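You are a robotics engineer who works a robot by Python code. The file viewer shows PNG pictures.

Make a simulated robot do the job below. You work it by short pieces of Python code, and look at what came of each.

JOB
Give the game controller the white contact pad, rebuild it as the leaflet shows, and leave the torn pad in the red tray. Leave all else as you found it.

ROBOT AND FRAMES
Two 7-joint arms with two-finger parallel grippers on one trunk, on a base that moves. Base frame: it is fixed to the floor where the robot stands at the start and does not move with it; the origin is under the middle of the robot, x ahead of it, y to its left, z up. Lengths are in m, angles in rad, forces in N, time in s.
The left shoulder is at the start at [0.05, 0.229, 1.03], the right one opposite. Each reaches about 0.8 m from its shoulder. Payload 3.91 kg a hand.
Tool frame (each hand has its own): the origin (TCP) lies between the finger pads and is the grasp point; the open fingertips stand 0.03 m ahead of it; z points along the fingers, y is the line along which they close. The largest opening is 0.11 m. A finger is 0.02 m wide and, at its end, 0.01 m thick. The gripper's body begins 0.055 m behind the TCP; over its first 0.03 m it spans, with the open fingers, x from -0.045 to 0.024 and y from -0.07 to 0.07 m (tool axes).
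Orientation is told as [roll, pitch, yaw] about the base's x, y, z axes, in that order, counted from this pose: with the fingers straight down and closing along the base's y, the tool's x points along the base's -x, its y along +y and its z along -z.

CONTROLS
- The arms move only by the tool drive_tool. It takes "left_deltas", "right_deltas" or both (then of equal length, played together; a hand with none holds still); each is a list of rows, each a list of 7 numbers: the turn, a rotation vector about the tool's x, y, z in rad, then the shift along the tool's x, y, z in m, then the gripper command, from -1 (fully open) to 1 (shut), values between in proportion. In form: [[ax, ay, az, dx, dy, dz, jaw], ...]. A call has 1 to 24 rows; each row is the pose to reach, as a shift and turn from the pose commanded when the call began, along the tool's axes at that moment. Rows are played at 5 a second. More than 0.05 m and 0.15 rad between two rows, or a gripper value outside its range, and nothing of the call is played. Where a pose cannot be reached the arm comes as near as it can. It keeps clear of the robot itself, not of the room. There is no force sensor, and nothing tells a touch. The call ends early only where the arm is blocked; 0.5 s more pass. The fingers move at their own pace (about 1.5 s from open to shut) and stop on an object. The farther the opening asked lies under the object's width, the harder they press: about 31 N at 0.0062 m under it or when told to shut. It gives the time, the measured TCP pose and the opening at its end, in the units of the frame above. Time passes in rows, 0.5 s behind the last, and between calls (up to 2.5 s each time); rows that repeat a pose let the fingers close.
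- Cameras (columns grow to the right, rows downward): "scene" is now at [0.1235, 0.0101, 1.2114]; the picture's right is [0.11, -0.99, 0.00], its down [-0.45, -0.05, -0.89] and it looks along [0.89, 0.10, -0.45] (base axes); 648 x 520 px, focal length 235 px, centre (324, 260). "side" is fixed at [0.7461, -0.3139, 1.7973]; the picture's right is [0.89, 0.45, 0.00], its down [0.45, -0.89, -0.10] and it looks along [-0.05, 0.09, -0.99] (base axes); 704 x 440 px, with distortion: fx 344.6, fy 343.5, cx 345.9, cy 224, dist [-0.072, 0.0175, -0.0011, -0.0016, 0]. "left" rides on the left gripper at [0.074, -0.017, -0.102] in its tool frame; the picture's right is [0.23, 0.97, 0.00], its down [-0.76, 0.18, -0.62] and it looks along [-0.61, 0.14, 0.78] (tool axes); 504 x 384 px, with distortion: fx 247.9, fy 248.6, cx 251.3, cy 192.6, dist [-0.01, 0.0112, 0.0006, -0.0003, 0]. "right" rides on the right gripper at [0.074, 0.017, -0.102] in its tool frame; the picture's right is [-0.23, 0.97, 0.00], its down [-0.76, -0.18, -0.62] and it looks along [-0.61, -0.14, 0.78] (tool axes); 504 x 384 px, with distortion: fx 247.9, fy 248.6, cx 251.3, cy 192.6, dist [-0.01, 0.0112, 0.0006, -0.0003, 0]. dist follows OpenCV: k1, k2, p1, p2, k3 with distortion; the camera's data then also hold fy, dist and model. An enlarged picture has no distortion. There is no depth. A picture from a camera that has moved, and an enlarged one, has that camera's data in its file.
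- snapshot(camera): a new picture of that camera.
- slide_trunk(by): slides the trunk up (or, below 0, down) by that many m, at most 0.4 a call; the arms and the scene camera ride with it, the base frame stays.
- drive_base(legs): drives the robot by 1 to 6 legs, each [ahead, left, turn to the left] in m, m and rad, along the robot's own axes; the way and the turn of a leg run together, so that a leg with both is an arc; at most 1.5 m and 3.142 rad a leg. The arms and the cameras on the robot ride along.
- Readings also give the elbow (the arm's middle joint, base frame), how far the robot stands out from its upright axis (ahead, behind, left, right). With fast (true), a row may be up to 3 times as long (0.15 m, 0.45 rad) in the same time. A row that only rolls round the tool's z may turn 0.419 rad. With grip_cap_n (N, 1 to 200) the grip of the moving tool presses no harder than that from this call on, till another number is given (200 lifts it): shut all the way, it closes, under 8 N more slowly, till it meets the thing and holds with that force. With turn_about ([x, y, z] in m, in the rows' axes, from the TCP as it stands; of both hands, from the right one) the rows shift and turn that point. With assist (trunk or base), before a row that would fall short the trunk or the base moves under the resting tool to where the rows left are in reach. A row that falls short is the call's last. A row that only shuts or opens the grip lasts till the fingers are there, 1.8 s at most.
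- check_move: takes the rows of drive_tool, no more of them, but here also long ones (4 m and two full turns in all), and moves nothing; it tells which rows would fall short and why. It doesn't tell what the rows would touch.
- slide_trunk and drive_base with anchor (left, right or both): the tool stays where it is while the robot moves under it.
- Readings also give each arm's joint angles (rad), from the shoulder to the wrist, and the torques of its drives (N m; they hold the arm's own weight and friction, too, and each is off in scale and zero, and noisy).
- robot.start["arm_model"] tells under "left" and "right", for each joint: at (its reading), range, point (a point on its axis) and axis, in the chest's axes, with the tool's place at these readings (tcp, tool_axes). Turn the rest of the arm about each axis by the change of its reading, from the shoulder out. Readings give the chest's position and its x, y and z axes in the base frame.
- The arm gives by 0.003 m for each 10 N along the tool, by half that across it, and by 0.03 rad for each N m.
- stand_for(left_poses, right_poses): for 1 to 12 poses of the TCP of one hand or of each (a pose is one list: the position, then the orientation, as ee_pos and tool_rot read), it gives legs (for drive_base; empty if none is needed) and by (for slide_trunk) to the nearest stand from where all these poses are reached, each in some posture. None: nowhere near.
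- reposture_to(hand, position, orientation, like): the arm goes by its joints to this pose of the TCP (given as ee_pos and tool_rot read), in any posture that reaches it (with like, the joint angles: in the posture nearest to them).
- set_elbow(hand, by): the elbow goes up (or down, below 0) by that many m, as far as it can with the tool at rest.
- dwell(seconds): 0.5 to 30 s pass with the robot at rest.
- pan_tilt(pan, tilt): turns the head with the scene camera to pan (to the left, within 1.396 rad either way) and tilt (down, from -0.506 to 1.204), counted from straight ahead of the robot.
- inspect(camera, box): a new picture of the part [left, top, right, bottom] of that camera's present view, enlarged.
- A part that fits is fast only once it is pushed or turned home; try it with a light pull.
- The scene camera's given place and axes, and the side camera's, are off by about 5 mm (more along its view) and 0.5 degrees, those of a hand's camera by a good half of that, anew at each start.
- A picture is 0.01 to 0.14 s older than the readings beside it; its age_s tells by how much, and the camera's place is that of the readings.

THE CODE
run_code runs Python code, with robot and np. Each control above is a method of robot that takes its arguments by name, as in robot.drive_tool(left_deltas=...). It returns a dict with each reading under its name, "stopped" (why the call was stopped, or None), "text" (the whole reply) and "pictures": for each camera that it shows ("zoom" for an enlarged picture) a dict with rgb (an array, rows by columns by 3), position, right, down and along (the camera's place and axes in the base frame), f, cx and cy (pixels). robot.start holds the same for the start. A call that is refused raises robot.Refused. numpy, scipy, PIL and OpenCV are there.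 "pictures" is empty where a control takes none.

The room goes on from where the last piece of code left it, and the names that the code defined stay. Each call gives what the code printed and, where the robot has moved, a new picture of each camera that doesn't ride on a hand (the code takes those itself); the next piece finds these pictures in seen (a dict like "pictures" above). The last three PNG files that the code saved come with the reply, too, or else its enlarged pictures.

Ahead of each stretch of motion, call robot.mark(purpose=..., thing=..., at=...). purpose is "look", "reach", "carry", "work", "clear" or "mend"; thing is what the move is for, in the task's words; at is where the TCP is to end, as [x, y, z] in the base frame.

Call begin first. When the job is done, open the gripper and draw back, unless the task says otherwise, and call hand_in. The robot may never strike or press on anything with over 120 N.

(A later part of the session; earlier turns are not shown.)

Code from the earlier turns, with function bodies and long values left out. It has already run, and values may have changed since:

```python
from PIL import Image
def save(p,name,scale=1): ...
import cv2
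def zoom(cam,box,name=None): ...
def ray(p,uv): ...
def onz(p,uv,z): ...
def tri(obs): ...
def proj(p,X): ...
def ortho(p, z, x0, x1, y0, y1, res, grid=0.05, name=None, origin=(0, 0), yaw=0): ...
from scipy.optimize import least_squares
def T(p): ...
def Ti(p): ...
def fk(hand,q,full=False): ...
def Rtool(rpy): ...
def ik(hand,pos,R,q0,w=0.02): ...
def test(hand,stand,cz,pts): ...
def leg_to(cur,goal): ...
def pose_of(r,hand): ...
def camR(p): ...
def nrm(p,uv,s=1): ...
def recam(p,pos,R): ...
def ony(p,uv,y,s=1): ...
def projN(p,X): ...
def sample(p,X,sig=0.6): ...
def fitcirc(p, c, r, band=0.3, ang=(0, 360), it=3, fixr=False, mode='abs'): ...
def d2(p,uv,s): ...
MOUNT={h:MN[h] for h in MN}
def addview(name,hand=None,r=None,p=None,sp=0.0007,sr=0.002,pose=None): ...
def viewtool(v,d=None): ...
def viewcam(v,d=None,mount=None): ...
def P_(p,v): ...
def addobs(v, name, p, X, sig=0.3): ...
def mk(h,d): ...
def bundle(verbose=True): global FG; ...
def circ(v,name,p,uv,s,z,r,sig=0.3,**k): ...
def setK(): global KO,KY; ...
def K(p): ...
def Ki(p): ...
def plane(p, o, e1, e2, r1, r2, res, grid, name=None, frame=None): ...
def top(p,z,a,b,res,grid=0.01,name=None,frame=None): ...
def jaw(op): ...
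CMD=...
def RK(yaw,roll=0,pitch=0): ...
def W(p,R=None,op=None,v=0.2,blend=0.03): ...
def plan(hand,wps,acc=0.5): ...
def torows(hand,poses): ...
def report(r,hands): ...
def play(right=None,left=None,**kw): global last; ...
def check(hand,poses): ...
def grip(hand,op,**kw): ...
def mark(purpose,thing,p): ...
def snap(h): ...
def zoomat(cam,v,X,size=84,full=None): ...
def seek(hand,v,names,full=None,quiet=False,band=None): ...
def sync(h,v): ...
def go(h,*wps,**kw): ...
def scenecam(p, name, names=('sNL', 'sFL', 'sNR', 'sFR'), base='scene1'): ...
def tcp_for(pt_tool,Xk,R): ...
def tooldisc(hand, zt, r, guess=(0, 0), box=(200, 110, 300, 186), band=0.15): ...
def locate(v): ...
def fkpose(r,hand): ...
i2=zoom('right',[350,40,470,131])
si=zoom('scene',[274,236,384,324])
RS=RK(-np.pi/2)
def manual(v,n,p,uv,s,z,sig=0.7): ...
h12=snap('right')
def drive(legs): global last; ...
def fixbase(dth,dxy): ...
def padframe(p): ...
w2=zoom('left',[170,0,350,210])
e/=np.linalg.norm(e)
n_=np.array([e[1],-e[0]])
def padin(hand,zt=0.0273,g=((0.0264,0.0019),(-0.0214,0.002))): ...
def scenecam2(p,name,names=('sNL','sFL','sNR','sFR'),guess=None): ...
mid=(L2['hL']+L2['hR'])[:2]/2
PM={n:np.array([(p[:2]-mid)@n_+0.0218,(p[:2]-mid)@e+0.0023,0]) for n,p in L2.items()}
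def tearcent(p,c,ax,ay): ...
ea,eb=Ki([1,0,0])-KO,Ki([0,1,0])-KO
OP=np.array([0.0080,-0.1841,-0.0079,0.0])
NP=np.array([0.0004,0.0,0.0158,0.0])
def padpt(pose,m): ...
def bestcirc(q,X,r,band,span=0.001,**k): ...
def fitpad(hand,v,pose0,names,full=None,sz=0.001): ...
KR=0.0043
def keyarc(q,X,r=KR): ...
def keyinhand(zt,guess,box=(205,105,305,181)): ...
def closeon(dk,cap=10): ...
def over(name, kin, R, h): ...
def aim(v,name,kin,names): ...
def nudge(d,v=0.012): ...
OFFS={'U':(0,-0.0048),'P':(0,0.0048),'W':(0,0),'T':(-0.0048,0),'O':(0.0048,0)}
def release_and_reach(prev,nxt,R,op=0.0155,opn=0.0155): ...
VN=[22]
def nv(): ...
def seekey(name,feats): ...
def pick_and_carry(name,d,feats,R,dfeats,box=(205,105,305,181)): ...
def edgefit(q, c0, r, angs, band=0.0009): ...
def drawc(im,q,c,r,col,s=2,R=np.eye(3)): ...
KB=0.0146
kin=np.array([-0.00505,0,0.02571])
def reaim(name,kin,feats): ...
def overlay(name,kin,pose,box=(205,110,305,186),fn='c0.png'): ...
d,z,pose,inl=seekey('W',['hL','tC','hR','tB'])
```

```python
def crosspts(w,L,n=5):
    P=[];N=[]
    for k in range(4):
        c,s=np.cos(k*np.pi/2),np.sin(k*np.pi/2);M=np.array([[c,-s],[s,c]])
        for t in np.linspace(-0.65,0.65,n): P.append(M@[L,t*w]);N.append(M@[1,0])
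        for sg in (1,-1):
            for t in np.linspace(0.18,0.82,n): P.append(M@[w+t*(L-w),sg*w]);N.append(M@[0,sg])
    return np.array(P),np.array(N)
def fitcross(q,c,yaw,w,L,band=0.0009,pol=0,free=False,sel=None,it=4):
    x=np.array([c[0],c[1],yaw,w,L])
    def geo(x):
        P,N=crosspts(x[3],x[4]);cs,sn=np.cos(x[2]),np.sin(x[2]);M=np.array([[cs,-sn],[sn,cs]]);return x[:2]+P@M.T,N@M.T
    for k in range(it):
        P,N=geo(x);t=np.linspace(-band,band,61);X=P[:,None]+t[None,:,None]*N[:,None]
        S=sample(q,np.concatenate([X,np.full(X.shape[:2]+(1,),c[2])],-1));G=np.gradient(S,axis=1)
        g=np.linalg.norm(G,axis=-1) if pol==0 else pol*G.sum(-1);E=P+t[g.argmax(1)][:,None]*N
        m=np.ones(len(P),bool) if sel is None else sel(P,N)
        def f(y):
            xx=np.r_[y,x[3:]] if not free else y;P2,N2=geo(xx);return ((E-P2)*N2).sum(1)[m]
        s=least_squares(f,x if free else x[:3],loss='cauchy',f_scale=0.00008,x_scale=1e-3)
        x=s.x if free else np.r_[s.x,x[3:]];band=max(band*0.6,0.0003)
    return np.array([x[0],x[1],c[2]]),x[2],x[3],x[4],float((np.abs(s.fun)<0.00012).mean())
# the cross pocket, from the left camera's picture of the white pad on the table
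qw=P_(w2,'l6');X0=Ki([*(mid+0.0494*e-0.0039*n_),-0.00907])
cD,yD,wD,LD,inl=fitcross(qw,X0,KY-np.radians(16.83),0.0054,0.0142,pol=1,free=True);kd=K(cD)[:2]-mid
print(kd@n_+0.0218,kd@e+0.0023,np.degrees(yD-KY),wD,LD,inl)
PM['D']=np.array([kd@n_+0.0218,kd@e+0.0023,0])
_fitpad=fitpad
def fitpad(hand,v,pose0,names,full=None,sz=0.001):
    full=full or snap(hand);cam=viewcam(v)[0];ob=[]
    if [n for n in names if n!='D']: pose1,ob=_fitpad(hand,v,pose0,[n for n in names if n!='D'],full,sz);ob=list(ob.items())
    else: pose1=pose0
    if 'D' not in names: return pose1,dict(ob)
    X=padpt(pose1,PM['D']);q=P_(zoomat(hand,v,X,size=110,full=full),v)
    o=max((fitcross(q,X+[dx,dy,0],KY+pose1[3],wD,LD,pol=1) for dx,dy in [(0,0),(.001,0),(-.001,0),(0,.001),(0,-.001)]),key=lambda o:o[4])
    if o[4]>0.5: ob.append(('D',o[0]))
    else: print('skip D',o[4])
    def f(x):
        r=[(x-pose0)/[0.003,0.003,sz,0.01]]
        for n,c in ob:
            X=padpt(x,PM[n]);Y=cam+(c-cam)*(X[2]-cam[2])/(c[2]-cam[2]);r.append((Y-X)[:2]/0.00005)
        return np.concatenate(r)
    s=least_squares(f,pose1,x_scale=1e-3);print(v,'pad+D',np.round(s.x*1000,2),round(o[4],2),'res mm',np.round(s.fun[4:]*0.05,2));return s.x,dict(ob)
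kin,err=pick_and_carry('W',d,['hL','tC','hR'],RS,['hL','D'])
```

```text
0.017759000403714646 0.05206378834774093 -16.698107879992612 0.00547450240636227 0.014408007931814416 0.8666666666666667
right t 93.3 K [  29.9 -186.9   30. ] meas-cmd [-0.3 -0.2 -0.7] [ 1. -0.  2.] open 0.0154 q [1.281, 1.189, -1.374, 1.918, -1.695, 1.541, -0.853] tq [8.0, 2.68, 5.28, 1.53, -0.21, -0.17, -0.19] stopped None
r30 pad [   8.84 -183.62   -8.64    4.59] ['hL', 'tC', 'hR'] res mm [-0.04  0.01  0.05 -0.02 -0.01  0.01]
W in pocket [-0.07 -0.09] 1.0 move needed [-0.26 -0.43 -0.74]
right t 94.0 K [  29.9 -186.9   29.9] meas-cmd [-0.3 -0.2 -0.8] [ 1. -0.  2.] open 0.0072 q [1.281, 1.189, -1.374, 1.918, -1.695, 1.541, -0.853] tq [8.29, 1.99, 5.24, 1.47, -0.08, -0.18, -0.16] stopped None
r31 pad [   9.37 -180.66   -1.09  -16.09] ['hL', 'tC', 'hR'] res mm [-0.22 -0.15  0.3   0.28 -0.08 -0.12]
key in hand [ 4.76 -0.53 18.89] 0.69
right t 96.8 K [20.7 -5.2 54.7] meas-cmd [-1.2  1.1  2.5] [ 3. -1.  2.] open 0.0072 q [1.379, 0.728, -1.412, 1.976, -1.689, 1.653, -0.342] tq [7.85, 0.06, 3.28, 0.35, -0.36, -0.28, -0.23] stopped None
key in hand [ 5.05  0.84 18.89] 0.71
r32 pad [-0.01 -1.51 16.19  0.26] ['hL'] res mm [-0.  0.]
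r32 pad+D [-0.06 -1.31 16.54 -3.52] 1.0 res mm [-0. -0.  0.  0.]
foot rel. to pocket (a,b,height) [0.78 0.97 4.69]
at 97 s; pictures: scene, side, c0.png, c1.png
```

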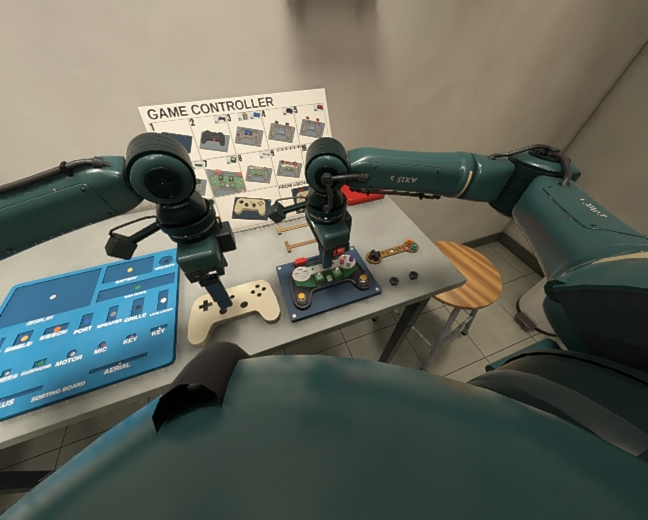

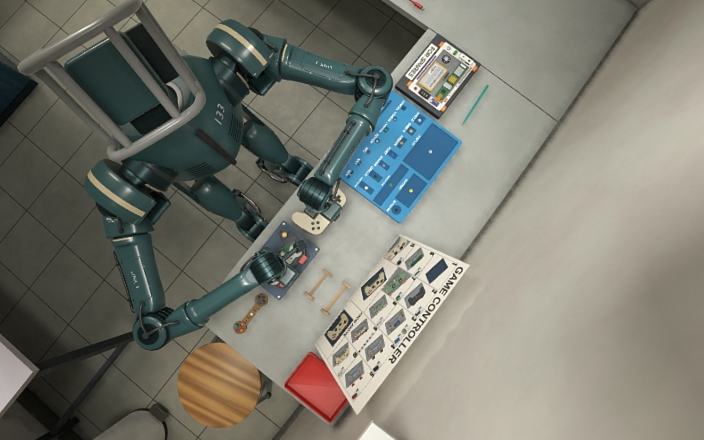

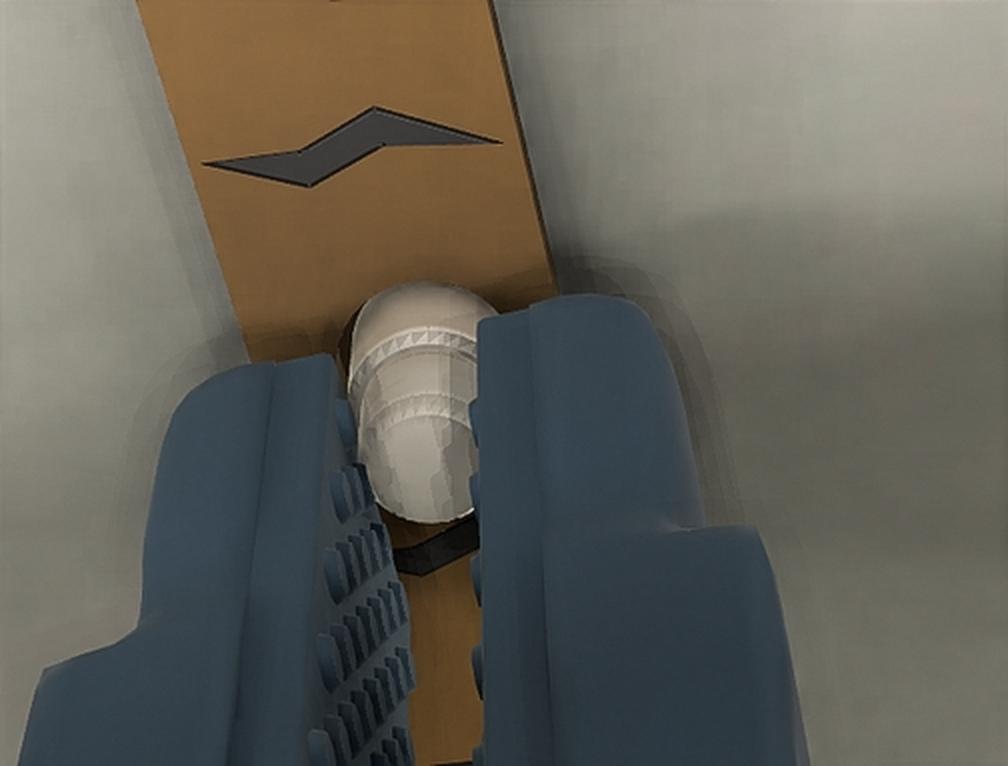

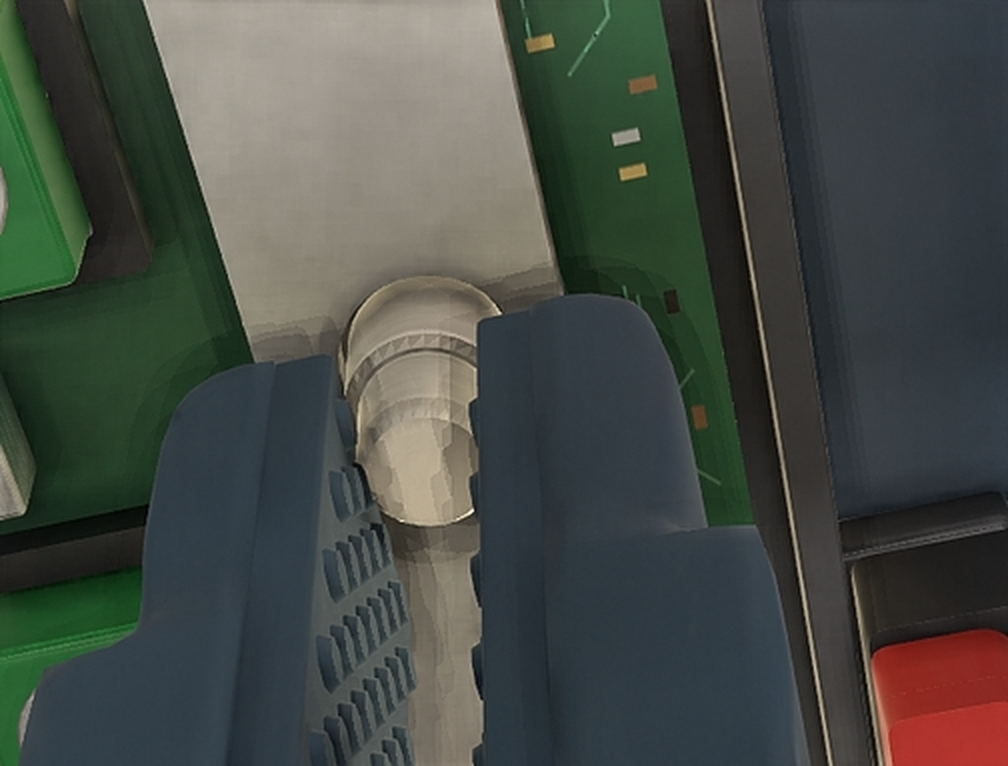

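```python
z=zoom('right',[205,105,305,181]);q=recam(z,*MOUNT['right'])
x,inl=edgefit(q,np.array([0.0036,0,0.0263]),KR,(150,230));print(x,inl)
kin=np.array([x,0,0.0263])
err,pose=reaim('W',kin,['hL','D']);overlay('W',kin,pose)
save(zoom('scene',[274,226,384,314]),'c1.png',1.8)
```

```text
0.0033650728569353063 0.94
r33 pad [-0.   -1.51 16.19  0.26] ['hL'] res mm [-0.  0.]
r33 pad+D [-0.06 -1.31 16.54 -3.65] 1.0 res mm [-0. -0.  0.  0.]
foot rel. to pocket (a,b,height) [-0.05 -0.7  -2.72]
at 97 s; pictures: c0.png, c1.png
```

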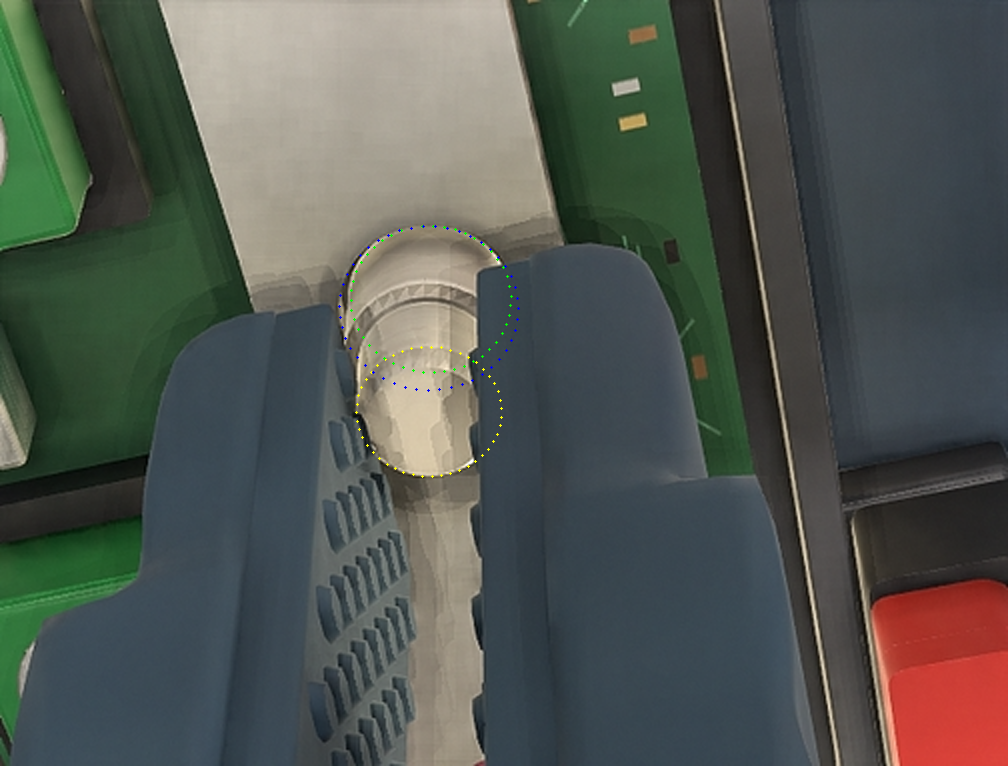

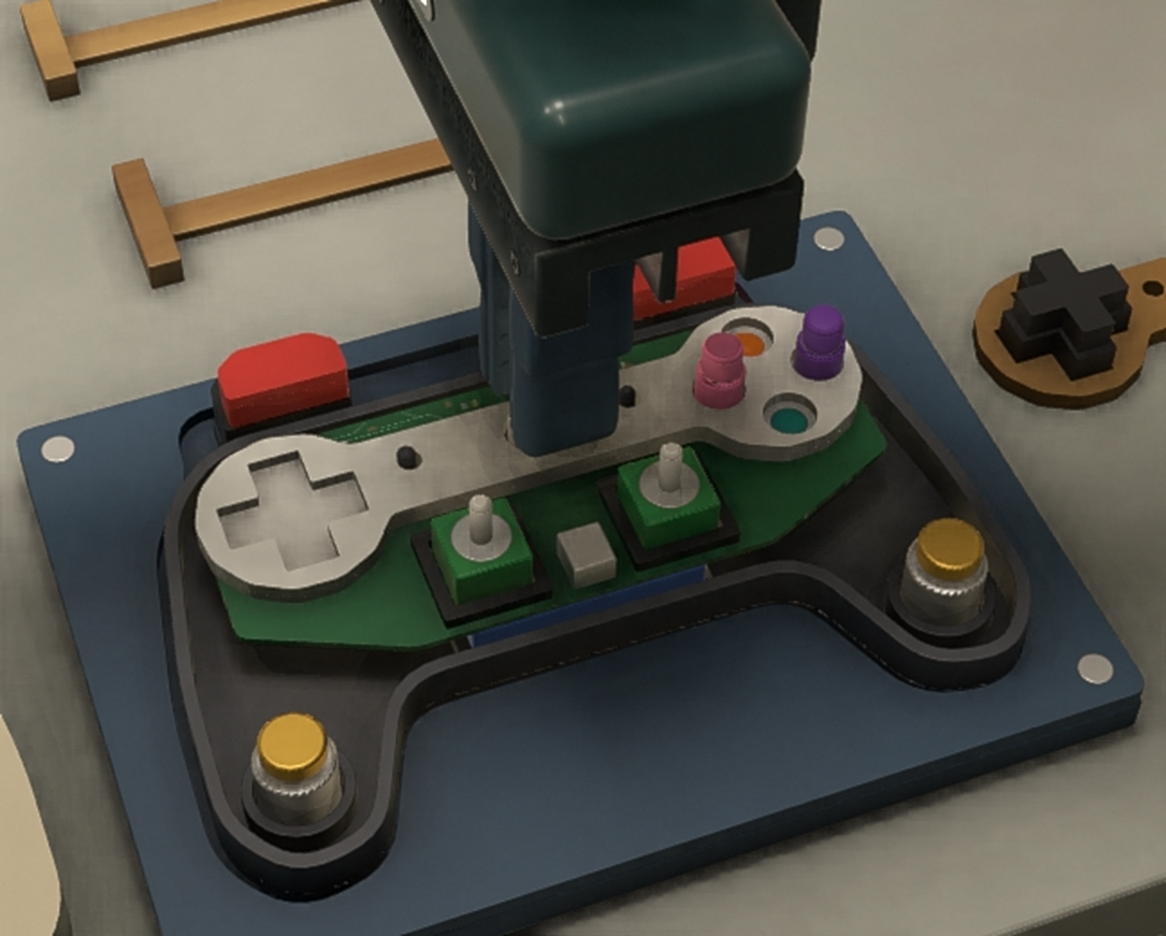

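```python
for zz in (0.0275,0.0285,0.0295):
    print(zz,[ (np.round(K(o[0])[:2]*1000,2),round(o[2]*1000,2),round(o[3]*1000,2),round(o[4],2)) for o in [fitcross(P_(p_,v),Ki([0.0178,0.052,zz]),KY,0.0041,0.0123,band=0.0007,free=True) for p_,v in ((i2,'r10'),(h12,'r12'),(si,'sc_d'))]])
OFFS['D']=(0,0)
c=CMD['right'];p=c['p']+[0,0,0.0018]
mark('clear','white key',p+[0,0,0.03])
play(right=[(p,c['R'],0.0),(p,c['R'],0.0155),(p,c['R'],0.0155)])
c=K(CMD['right']['p']);t=K(padpt(OP,PM['D']+[0,0,0.0379]));mark('reach','cross key',Ki(t))
go('right',W(Ki([c[0],c[1],c[2]+0.009]),v=0.05,blend=0),W(Ki([c[0],c[1],0.084]),v=0.12,blend=0.008),W(Ki([t[0],t[1],0.08]),RS,0.031,blend=0.015),W(Ki([t[0],t[1],t[2]+0.010]),v=0.1))
v=nv();z=zoom('right',[190,90,320,189]);save(z,'c0.png',2)
save(zoom('scene',[274,226,434,336]),'c1.png',1.8)
```

```text
0.0275 [(array([18.38, 52.77]), np.float64(4.04), np.float64(12.45), 0.7), (array([17.38, 51.77]), np.float64(4.04), np.float64(12.31), 0.73), (array([18.9 , 51.66]), np.float64(4.05), np.float64(12.31), 0.7)]
0.0285 [(array([17.86, 52.16]), np.float64(4.02), np.float64(12.31), 0.75), (array([17.55, 51.95]), np.float64(4.01), np.float64(12.2), 0.72), (array([18.1 , 51.81]), np.float64(4.04), np.float64(12.28), 0.72)]
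0.0295 [(array([17.45, 51.49]), np.float64(4.0), np.float64(12.29), 0.7), (array([17.71, 52.14]), np.float64(3.97), np.float64(12.09), 0.75), (array([17.32, 51.96]), np.float64(4.03), np.float64(12.25), 0.7)]
right t 97.6 K [22.4 -6.3 53.7] meas-cmd [ 0.4  0.1 -0.3] [ 3. -1.  2.] open 0.015 q [1.379, 0.728, -1.412, 1.974, -1.691, 1.653, -0.346] tq [10.58, 1.05, 5.16, 1.3, -0.08, -0.18, -0.21] stopped None
right t 99.7 K [  25.4 -132.9   39.2] meas-cmd [-0.3 -0.2 -0.7] [-4.  1.  2.] open 0.0335 q [1.332, 1.077, -1.401, 1.981, -1.693, 1.58, -0.682] tq [8.66, 1.46, 5.15, 1.73, -0.13, -0.11, -0.25] stopped None
at 100 s; pictures: scene, side, c0.png, c1.png
```

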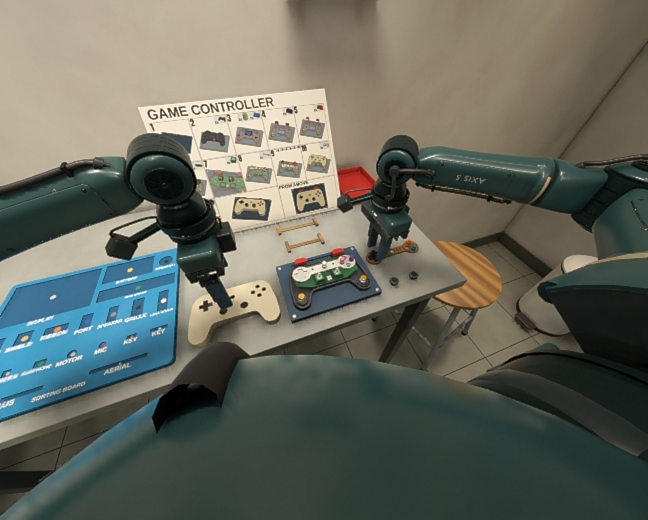

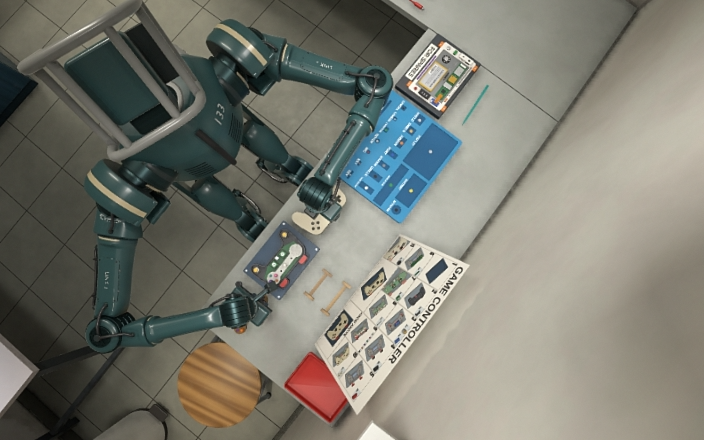

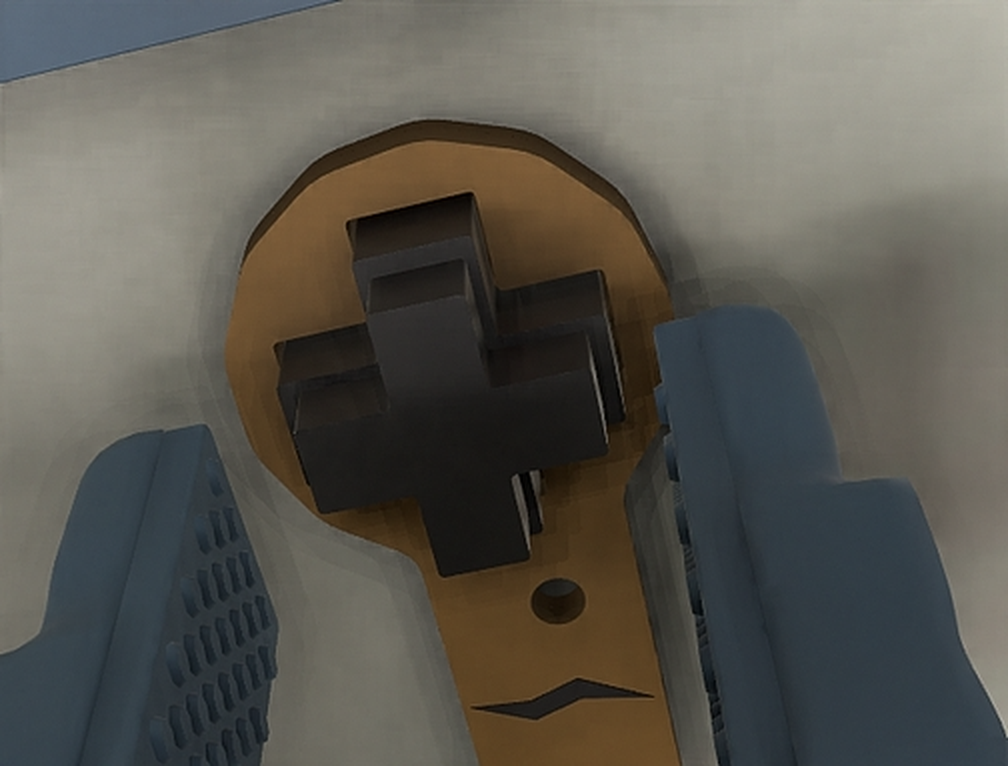

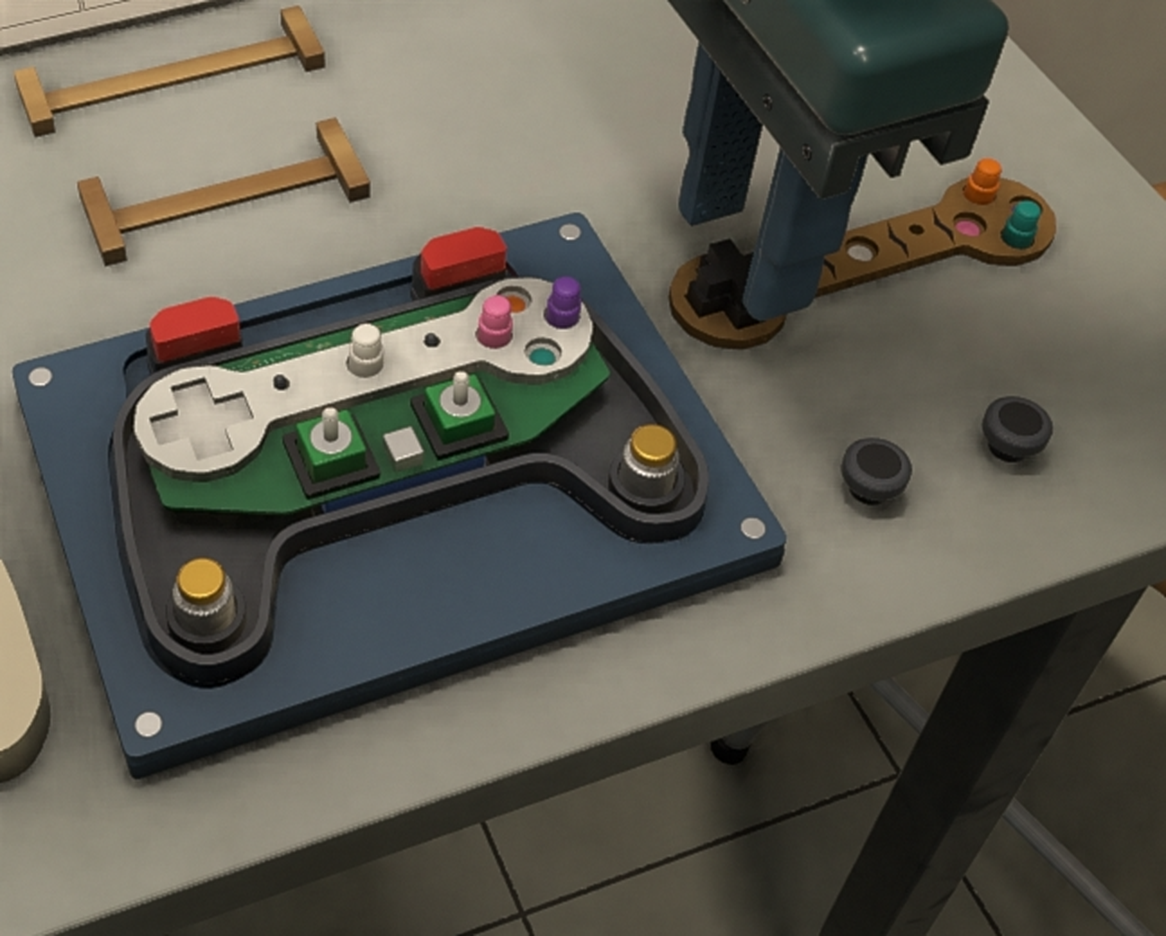

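```python
DH=0.0132;Dw=0.00402;DL=0.01225
def seecross(v,z):
    pose,_=fitpad('right',v,OP,['hL','tC','tA','hR'],sz=0.0006);assert abs(pose[2]-OP[2])<0.002
    X=padpt(pose,PM['D']+[0,0,DH]);q=P_(z,v);o=fitcross(q,X,KY+pose[3],Dw,DL,band=0.0008,free=True);tp=K(viewtool(v)[0])
    d=np.r_[K(o[0])[:2]-tp[:2],pose[2]+0.0379-tp[2]];print('cross in pocket',np.round((K(o[0])-K(X))*1000,2),'yaw',round(o[1]-KY,4),np.round(np.array(o[2:4])*1000,2),o[4],'move',np.round(d*1000,2));return d,pose,o
d,pose,o=seecross(v,z)
assert np.abs(d[:2]).max()<0.003
nudge(d,0.03)
v=nv();z=zoom('right',[190,90,320,189]);d,pose,o=seecross(v,z)
assert np.abs(d).max()<0.002
p,R=viewtool(v);dtop=R.T@(o[0]-p);print(dtop*1000)
if abs(d[0])>0.0007: closeon((d[0]*1.1,0),12)
else: grip('right',0.0,grip_cap_n=12)
z=zoom('right',[190,90,320,189]);save(z,'c0.png',2)
```

```text
r34 pad [   7.82 -183.38   -8.7     6.42] ['hL', 'tC', 'tA', 'hR'] res mm [-0.03  0.    0.04 -0.04 -0.04  0.07  0.03 -0.03]
cross in pocket [ 0.01 -0.55  0.  ] yaw 0.0029 [ 3.98 12.3 ] 0.7166666666666667 move [ -0.12   1.19 -10.01]
right t 100.4 K [  26.3 -130.8   29.3] meas-cmd [ 0.8  0.7 -0.6] [-3.  1.  5.] open 0.0311 q [1.314, 1.07, -1.41, 1.977, -1.71, 1.562, -0.677] tq [8.89, 1.33, 5.15, 1.22, -0.19, -0.2, -0.12] stopped None
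r35 pad [   9.49 -181.9    -6.88   10.02] ['hL', 'tC', 'tA', 'hR'] res mm [-0.08 -0.11  0.07  0.03 -0.    0.56  0.01 -0.48]
cross in pocket [ 0.37 -0.56  0.  ] yaw 0.0058 [ 4.25 12.41] 0.7 move [0.8  0.61 1.71]
[ 0.6782  0.803  22.9857]
right t 102.0 K [  26.  -129.8   29.1] meas-cmd [-0.4  1.7 -0.8] [-4.  2.  3.] open 0.0241 q [1.314, 1.07, -1.408, 1.974, -1.71, 1.562, -0.679] tq [8.75, 1.57, 5.39, 1.36, -0.15, -0.2, -0.19] stopped None
at 102 s; pictures: scene, side, c0.png
```

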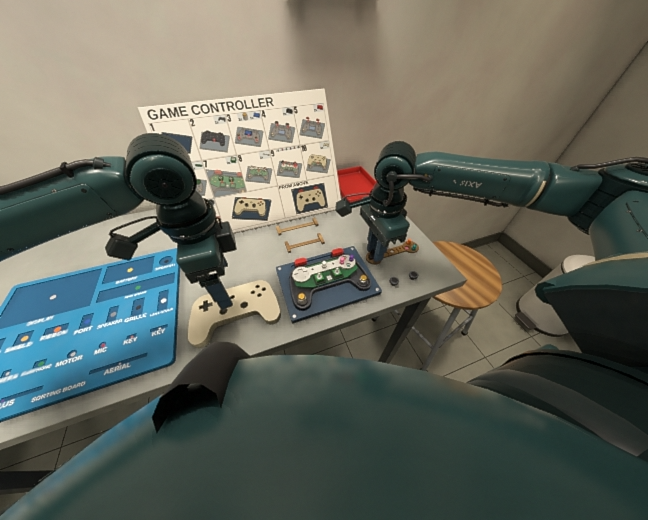

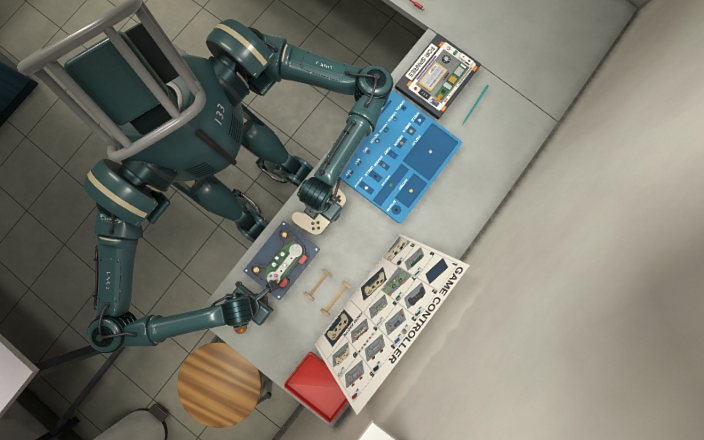

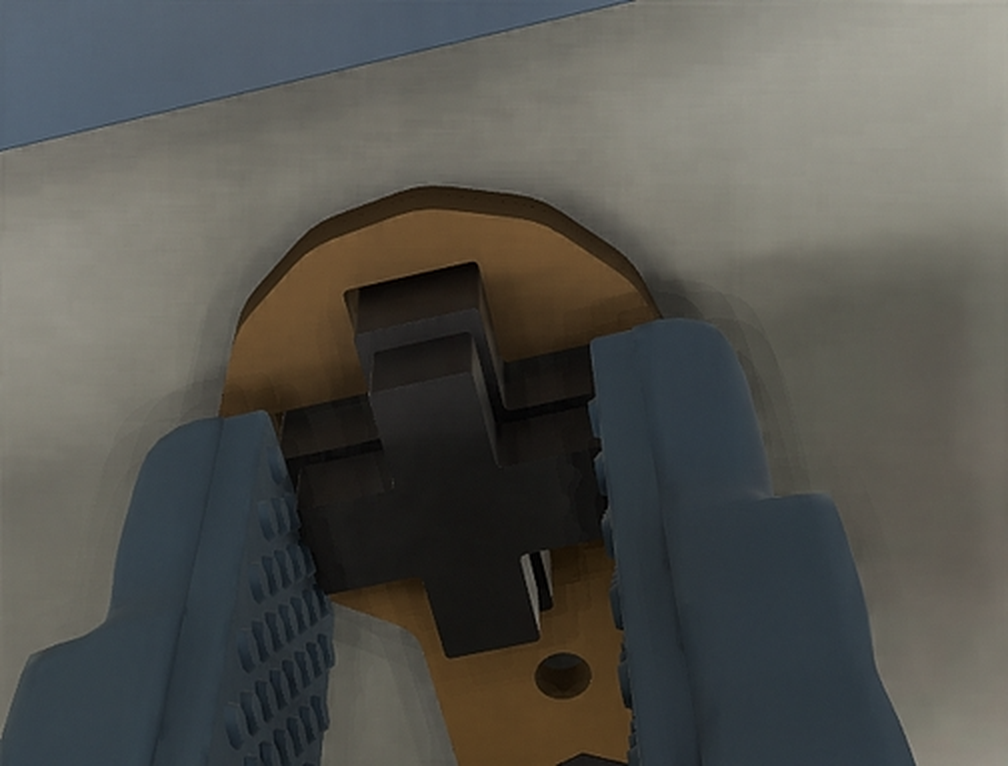

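```python
def crossinhand(zt=0.0247,g=(0.0003,0)):
    z=zoom('right',[200,105,305,185]);q=recam(z,*MOUNT['right'])
    sel=lambda P,N:~((np.abs(N[:,1])>0.9)&(np.abs(P[:,1])>0.009))
    o=fitcross(q,np.array([g[0],g[1],zt]),0.0,Dw,DL,band=0.0008,free=True,sel=sel);print('cross in hand',np.round(o[0]*1000,2),round(o[1],4),np.round(np.array(o[2:4])*1000,2),o[4]);return o,z,q
o,z,q=crossinhand()
din=np.array([o[0][0],0,0.0247]);DB=DH+0.0025
c=K(CMD['right']['p']);t=padpt(NP,PM['D']+[0,0,0.004])-RS@(din+[0,0,DB]);tk=K(t);print(tk)
mark('carry','cross key',t-[0,0,0.0065])
go('right',W(Ki([c[0],c[1],c[2]+0.006]),v=0.025,blend=0),W(Ki([c[0],c[1],0.088]),v=0.12,blend=0.022),W(Ki([tk[0],tk[1],0.092]),blend=0.012),W(t+[0,0,0.008],v=0.08,blend=0),W(t,v=0.04))
o,z,q=crossinhand();v=nv()
z=zoom('right',[190,90,320,189]);im=np.clip(255*(z['rgb']/255.)**0.7,0,255).astype(np.uint8);Image.fromarray(im).resize((1008,768),Image.LANCZOS).save('c0.png')
save(zoom('scene',[274,226,434,336]),'c1.png',1.8);save(snap('right'),'c2.png',2)
```

```text
cross in hand [-0.31  0.08 24.7 ] -0.0037 [ 3.96 12.18] 0.98
[0.0183 0.0505 0.0606]
right t 104.9 K [19.2 51.3 59.7] meas-cmd [ 0.9  0.8 -0.9] [-4.  1.  4.] open 0.0241 q [1.415, 0.552, -1.433, 1.915, -1.677, 1.672, -0.225] tq [10.33, 0.18, 5.53, 1.4, -0.15, -0.1, -0.21] stopped None
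cross in hand [-0.3   0.08 24.7 ] -0.0043 [ 3.97 12.19] 0.94
at 105 s; pictures: scene, side, c0.png, c1.png, c2.png
```

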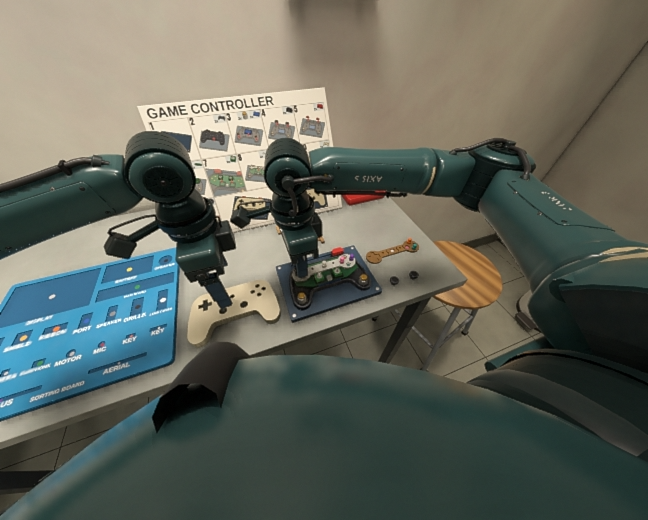

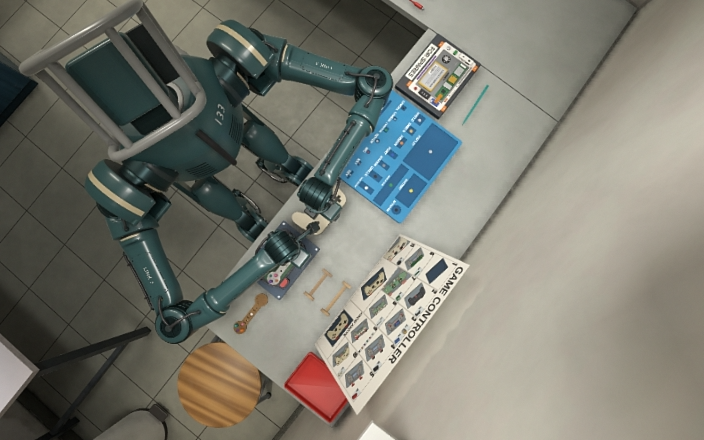

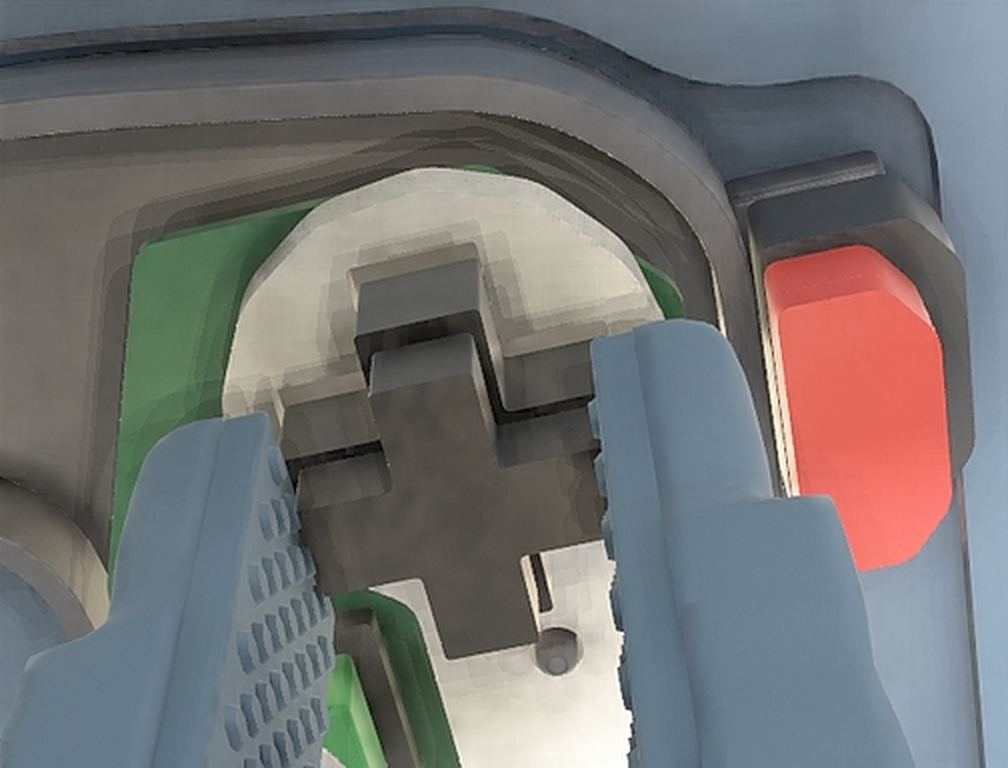

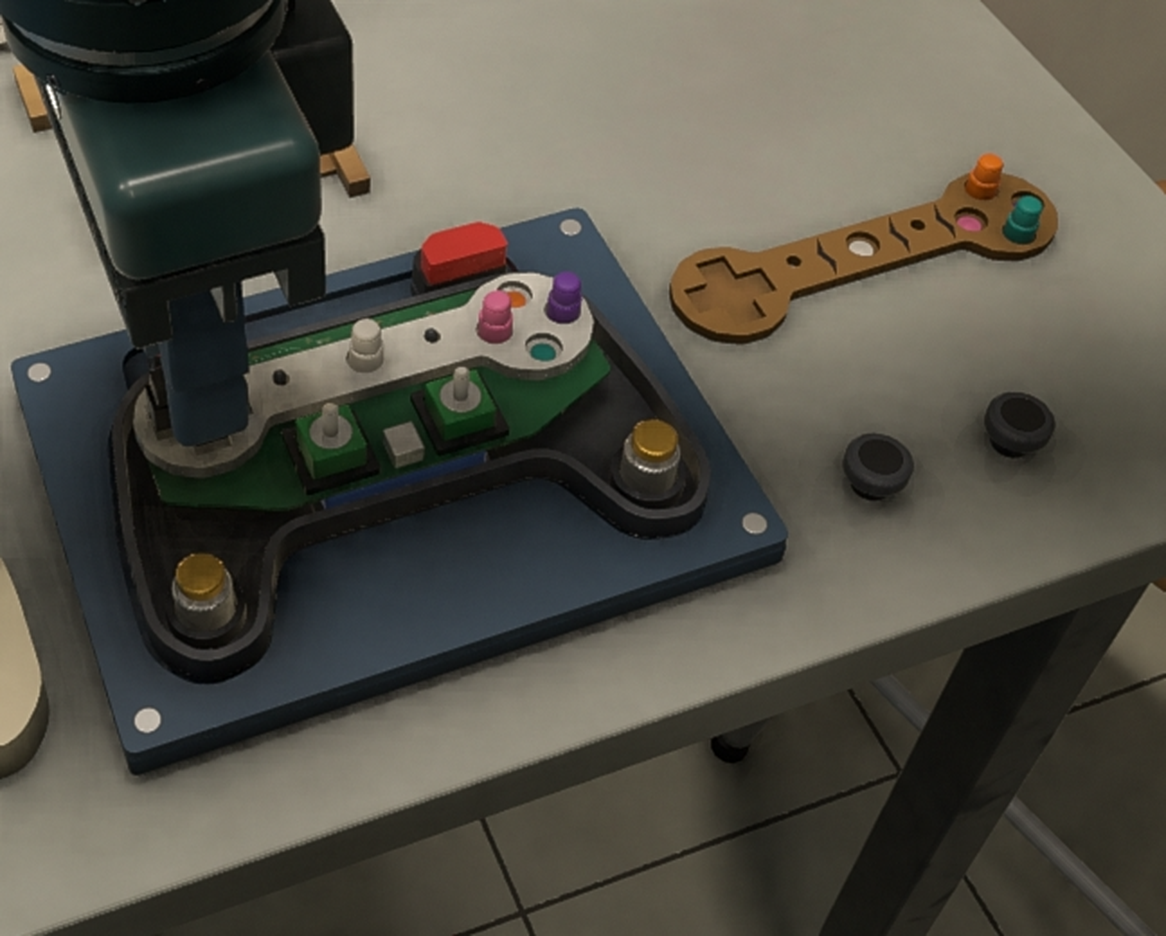

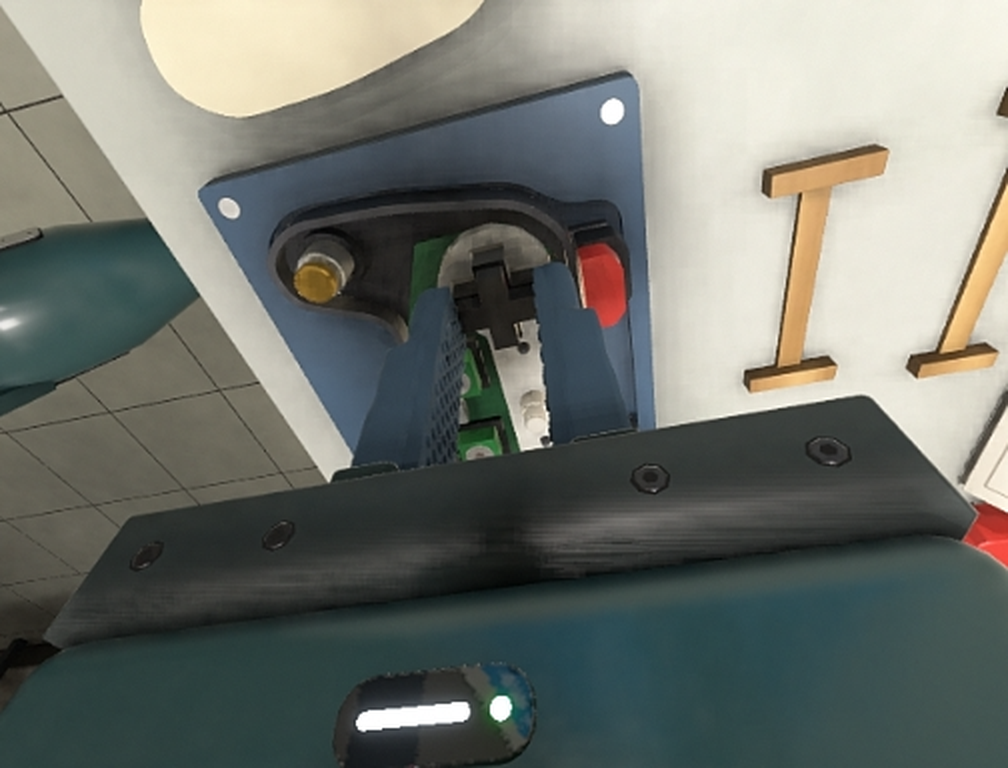

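```python
def aimcross(din,fn='c0.png'):
    v=nv();full=snap('right');seek('right',v,['sNL','sFL'],full,band=0.4,quiet=True);p,R=locate(v)
    z=zoom('right',[205,100,299,172]);q=P_(z,v)
    X=padpt(np.array([0.0004,-0.001,0.0158,0]),PM['D']);Xk=K(X)
    def sel(P,N):
        Pk=K(np.c_[P,np.full(len(P),X[2])])-Xk;nb=N@eb[:2];na=N@ea[:2]
        return (nb>0.9)&(np.abs(Pk[:,0])<0.0105)|((np.abs(na)>0.9)&(Pk[:,1]>0.0115)&(na<0))
    o=fitcross(q,X,KY,wD,LD,band=0.0007,pol=1,sel=sel)
    hl=bestcirc(P_(zoomat('right',v,padpt(NP,PM['hL']),full=full),v),padpt(np.array([0.0004,-0.001,0.0158,0]),PM['hL']),0.00257,0.25)
    print('pocket',np.round(K(o[0])*1000,2),round(o[1]-KY,4),o[4],'via hole L',np.round((K(hl[0])+PM['D']-PM['hL'])*1000,2),hl[3])
    foot=p+R@(din+[0,0,DB]);print('foot',np.round(K(foot)*1000,2),'tool yaw',round(np.arctan2(R[:,1]@eb,R[:,1]@ea),4))
    im=np.ascontiguousarray(cv2.resize(np.clip(255*(z['rgb']/255.)**0.7,0,255).astype(np.uint8),None,fx=2,fy=2,interpolation=cv2.INTER_CUBIC))
    def dr(qq,c,yaw,w,L,col):
        P,N=crosspts(w,L,8);cs,sn=np.cos(yaw),np.sin(yaw);P=P@np.array([[cs,sn],[-sn,cs]])
        for u in projN(qq,c+np.c_[P,np.zeros(len(P))]): cv2.circle(im,(int(round((u[0]+.5)*2-.5)),int(round((u[1]+.5)*2-.5))),1,col,-1)
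    dr(q,o[0],o[1],wD,LD,(0,0,255));qt=recam(z,*MOUNT['right']);dr(qt,din+[0,0,DB],-0.004,wD-0.0005,LD-0.0005,(0,255,0));dr(qt,din,-0.004,Dw,DL,(255,255,0))
    Image.fromarray(im).save(fn);err=K(foot)-K(o[0]);print('err',np.round(err*1000,2));return err
din=np.array([-0.0006,0.0,0.0252])
err=aimcross(din)
```

```text
r37 tool K [18.95 50.97 59.85] vs cmd [ 0.64  0.5  -0.75] rot [-4.1  0.6  2.5] maxres 0.2
pocket [18.78 51.04 15.8 ] 0.0045 0.5454545454545454 via hole L [18.09 50.06 15.8 ] 0.8555555555555555
foot [18.96 50.2  18.96] tool yaw 0.0018
err [ 0.18 -0.84  3.16]
at 105 s; pictures: c0.png
```

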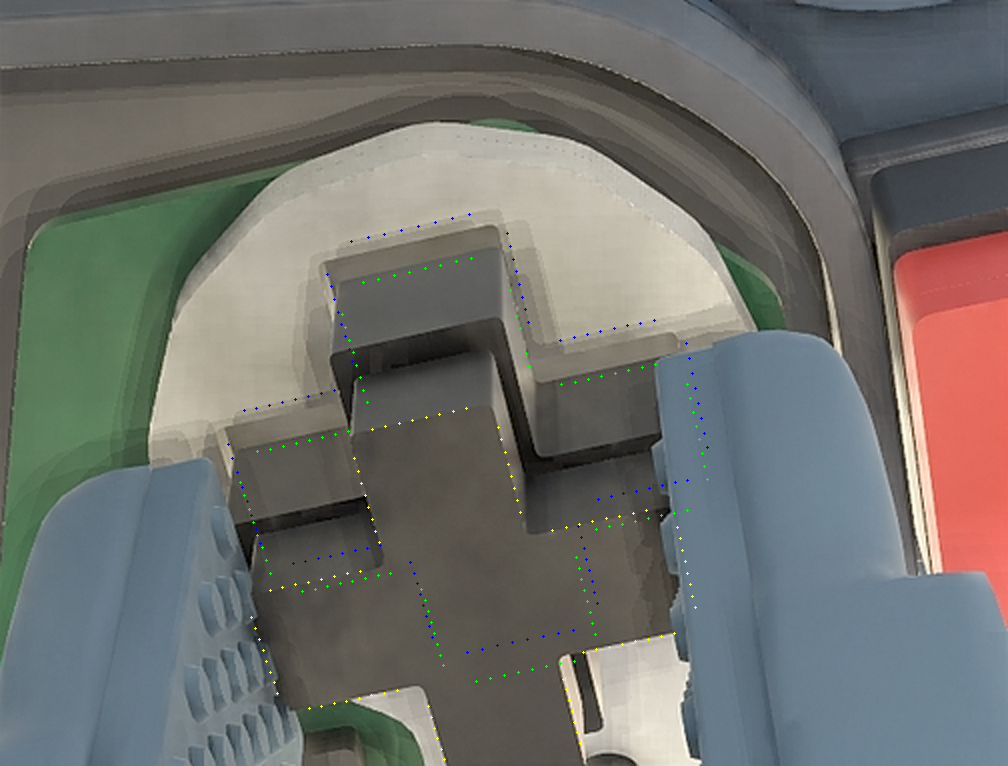

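```python
v=f'r{VN[0]}';z=zoom('right',[205,100,299,172]);q=P_(z,v)
rim=[K(onz(q,d2(q,uv,2),KO[2]+0.0158)) for uv in [(321,261),(498,223)]];print(np.array(rim)*1000,(rim[0]+rim[1])/2*1000-[0,LD*1000,0])
ft=[K(onz(q,d2(q,uv,2),KO[2]+0.019)) for uv in [(333,283),(503,246)]];print(np.array(ft)*1000,(ft[0]+ft[1])/2*1000)
nudge([-0.0009,-0.0002,-0.002])
v=nv();full=snap('right');seek('right',v,['sNL','sFL'],full,band=0.4,quiet=True);p,R=locate(v)
hl=bestcirc(P_(zoomat('right',v,padpt(NP,PM['hL']),full=full),v),padpt(np.array([0.0004,-0.0018,0.0158,0]),PM['hL']),0.00257,0.25)
print('pocket via hole',np.round((K(hl[0])+PM['D']-PM['hL'])*1000,2),hl[3],'foot',np.round(K(p+R@(din+[0,0,DB]))*1000,2))
z=zoom('right',[205,100,299,172]);Image.fromarray(np.clip(255*(z['rgb']/255.)**0.7,0,255).astype(np.uint8)).resize((1008,768),Image.LANCZOS).save('c0.png')
```

```text
[[13.1171 64.66   15.8   ]
 [23.8199 64.5602 15.8   ]] [18.4685 50.2021 15.8   ]
[[13.95   64.4992 19.    ]
 [24.0704 64.447  19.    ]] [19.0102 64.4731 19.    ]
right t 105.4 K [18.3 51.6 58.9] meas-cmd [0.9 1.3 0.3] [-4.  1.  4.] open 0.0241 q [1.412, 0.552, -1.435, 1.916, -1.681, 1.669, -0.225] tq [10.54, 0.25, 5.25, 1.63, -0.16, -0.2, -0.18] stopped None
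r38 tool K [18.53 50.7  57.8 ] vs cmd [ 1.12  0.43 -0.8 ] rot [-4.8 -0.   2.6] maxres 0.2
pocket via hole [18.05 50.04 15.8 ] 0.9111111111111111 foot [18.57 49.9  16.91]
at 105 s; pictures: scene, side, c0.png
```

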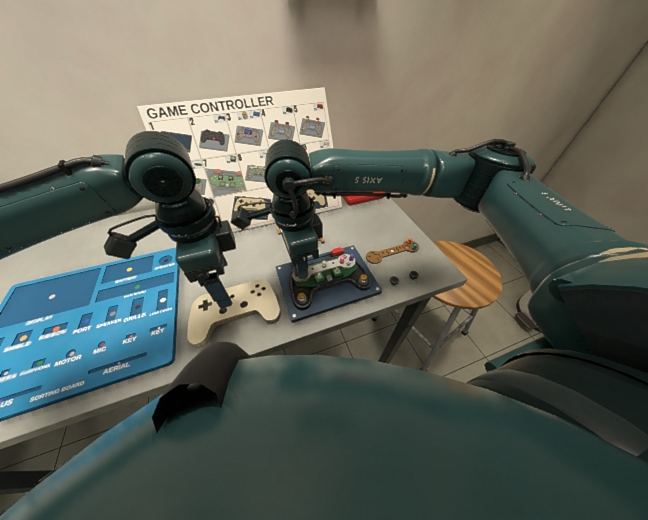

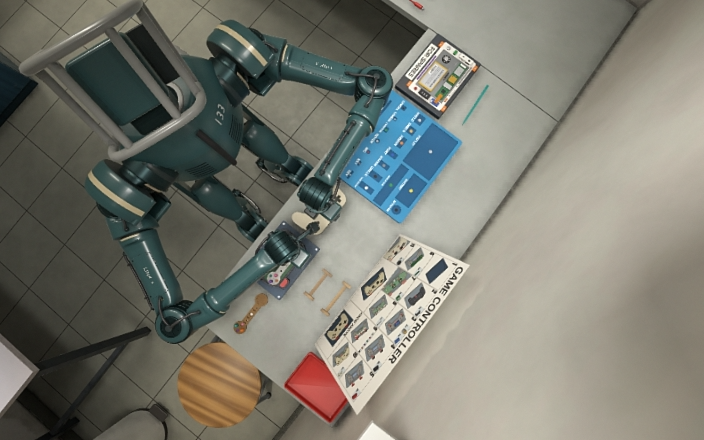

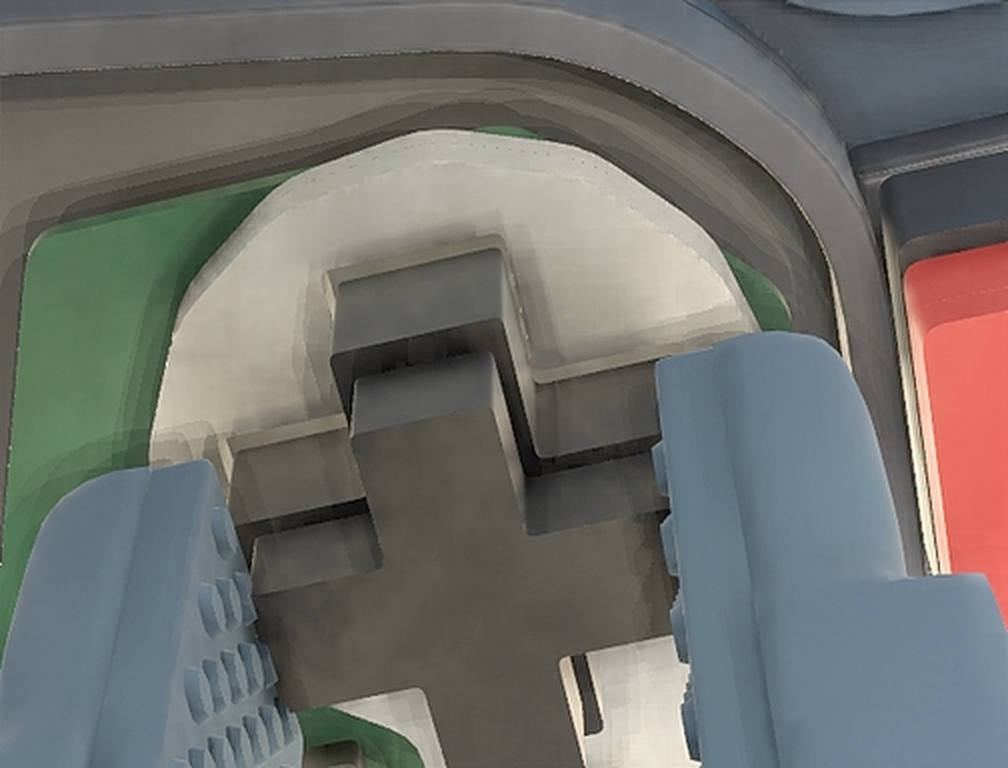

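```python
nudge([-0.0002,0.0,-0.0041],0.01)
v=nv();full=snap('right');seek('right',v,['sNL','sFL'],full,band=0.4,quiet=True);p,R=locate(v)
print('foot',np.round(K(p+R@(din+[0,0,DB]))*1000,2));o,z,q=crossinhand()
z=zoom('right',[205,100,299,172]);Image.fromarray(np.clip(255*(z['rgb']/255.)**0.7,0,255).astype(np.uint8)).resize((1008,768),Image.LANCZOS).save('c0.png')
```

```text
right t 106.3 K [18.3 50.4 53.9] meas-cmd [ 1.   0.1 -0.6] [-4.  1.  1.] open 0.0241 q [1.405, 0.553, -1.44, 1.918, -1.689, 1.662, -0.223] tq [10.38, -0.3, 4.79, 0.88, -0.15, -0.13, -0.21] stopped None
r39 tool K [17.99 50.92 53.93] vs cmd [ 0.78  0.65 -0.57] rot [-3.6  1.1  2.1] maxres 0.1
foot [17.97 50.16 13.03]
cross in hand [-0.3   0.07 24.7 ] -0.0035 [ 3.97 12.16] 0.92
at 106 s; pictures: scene, side, c0.png
```

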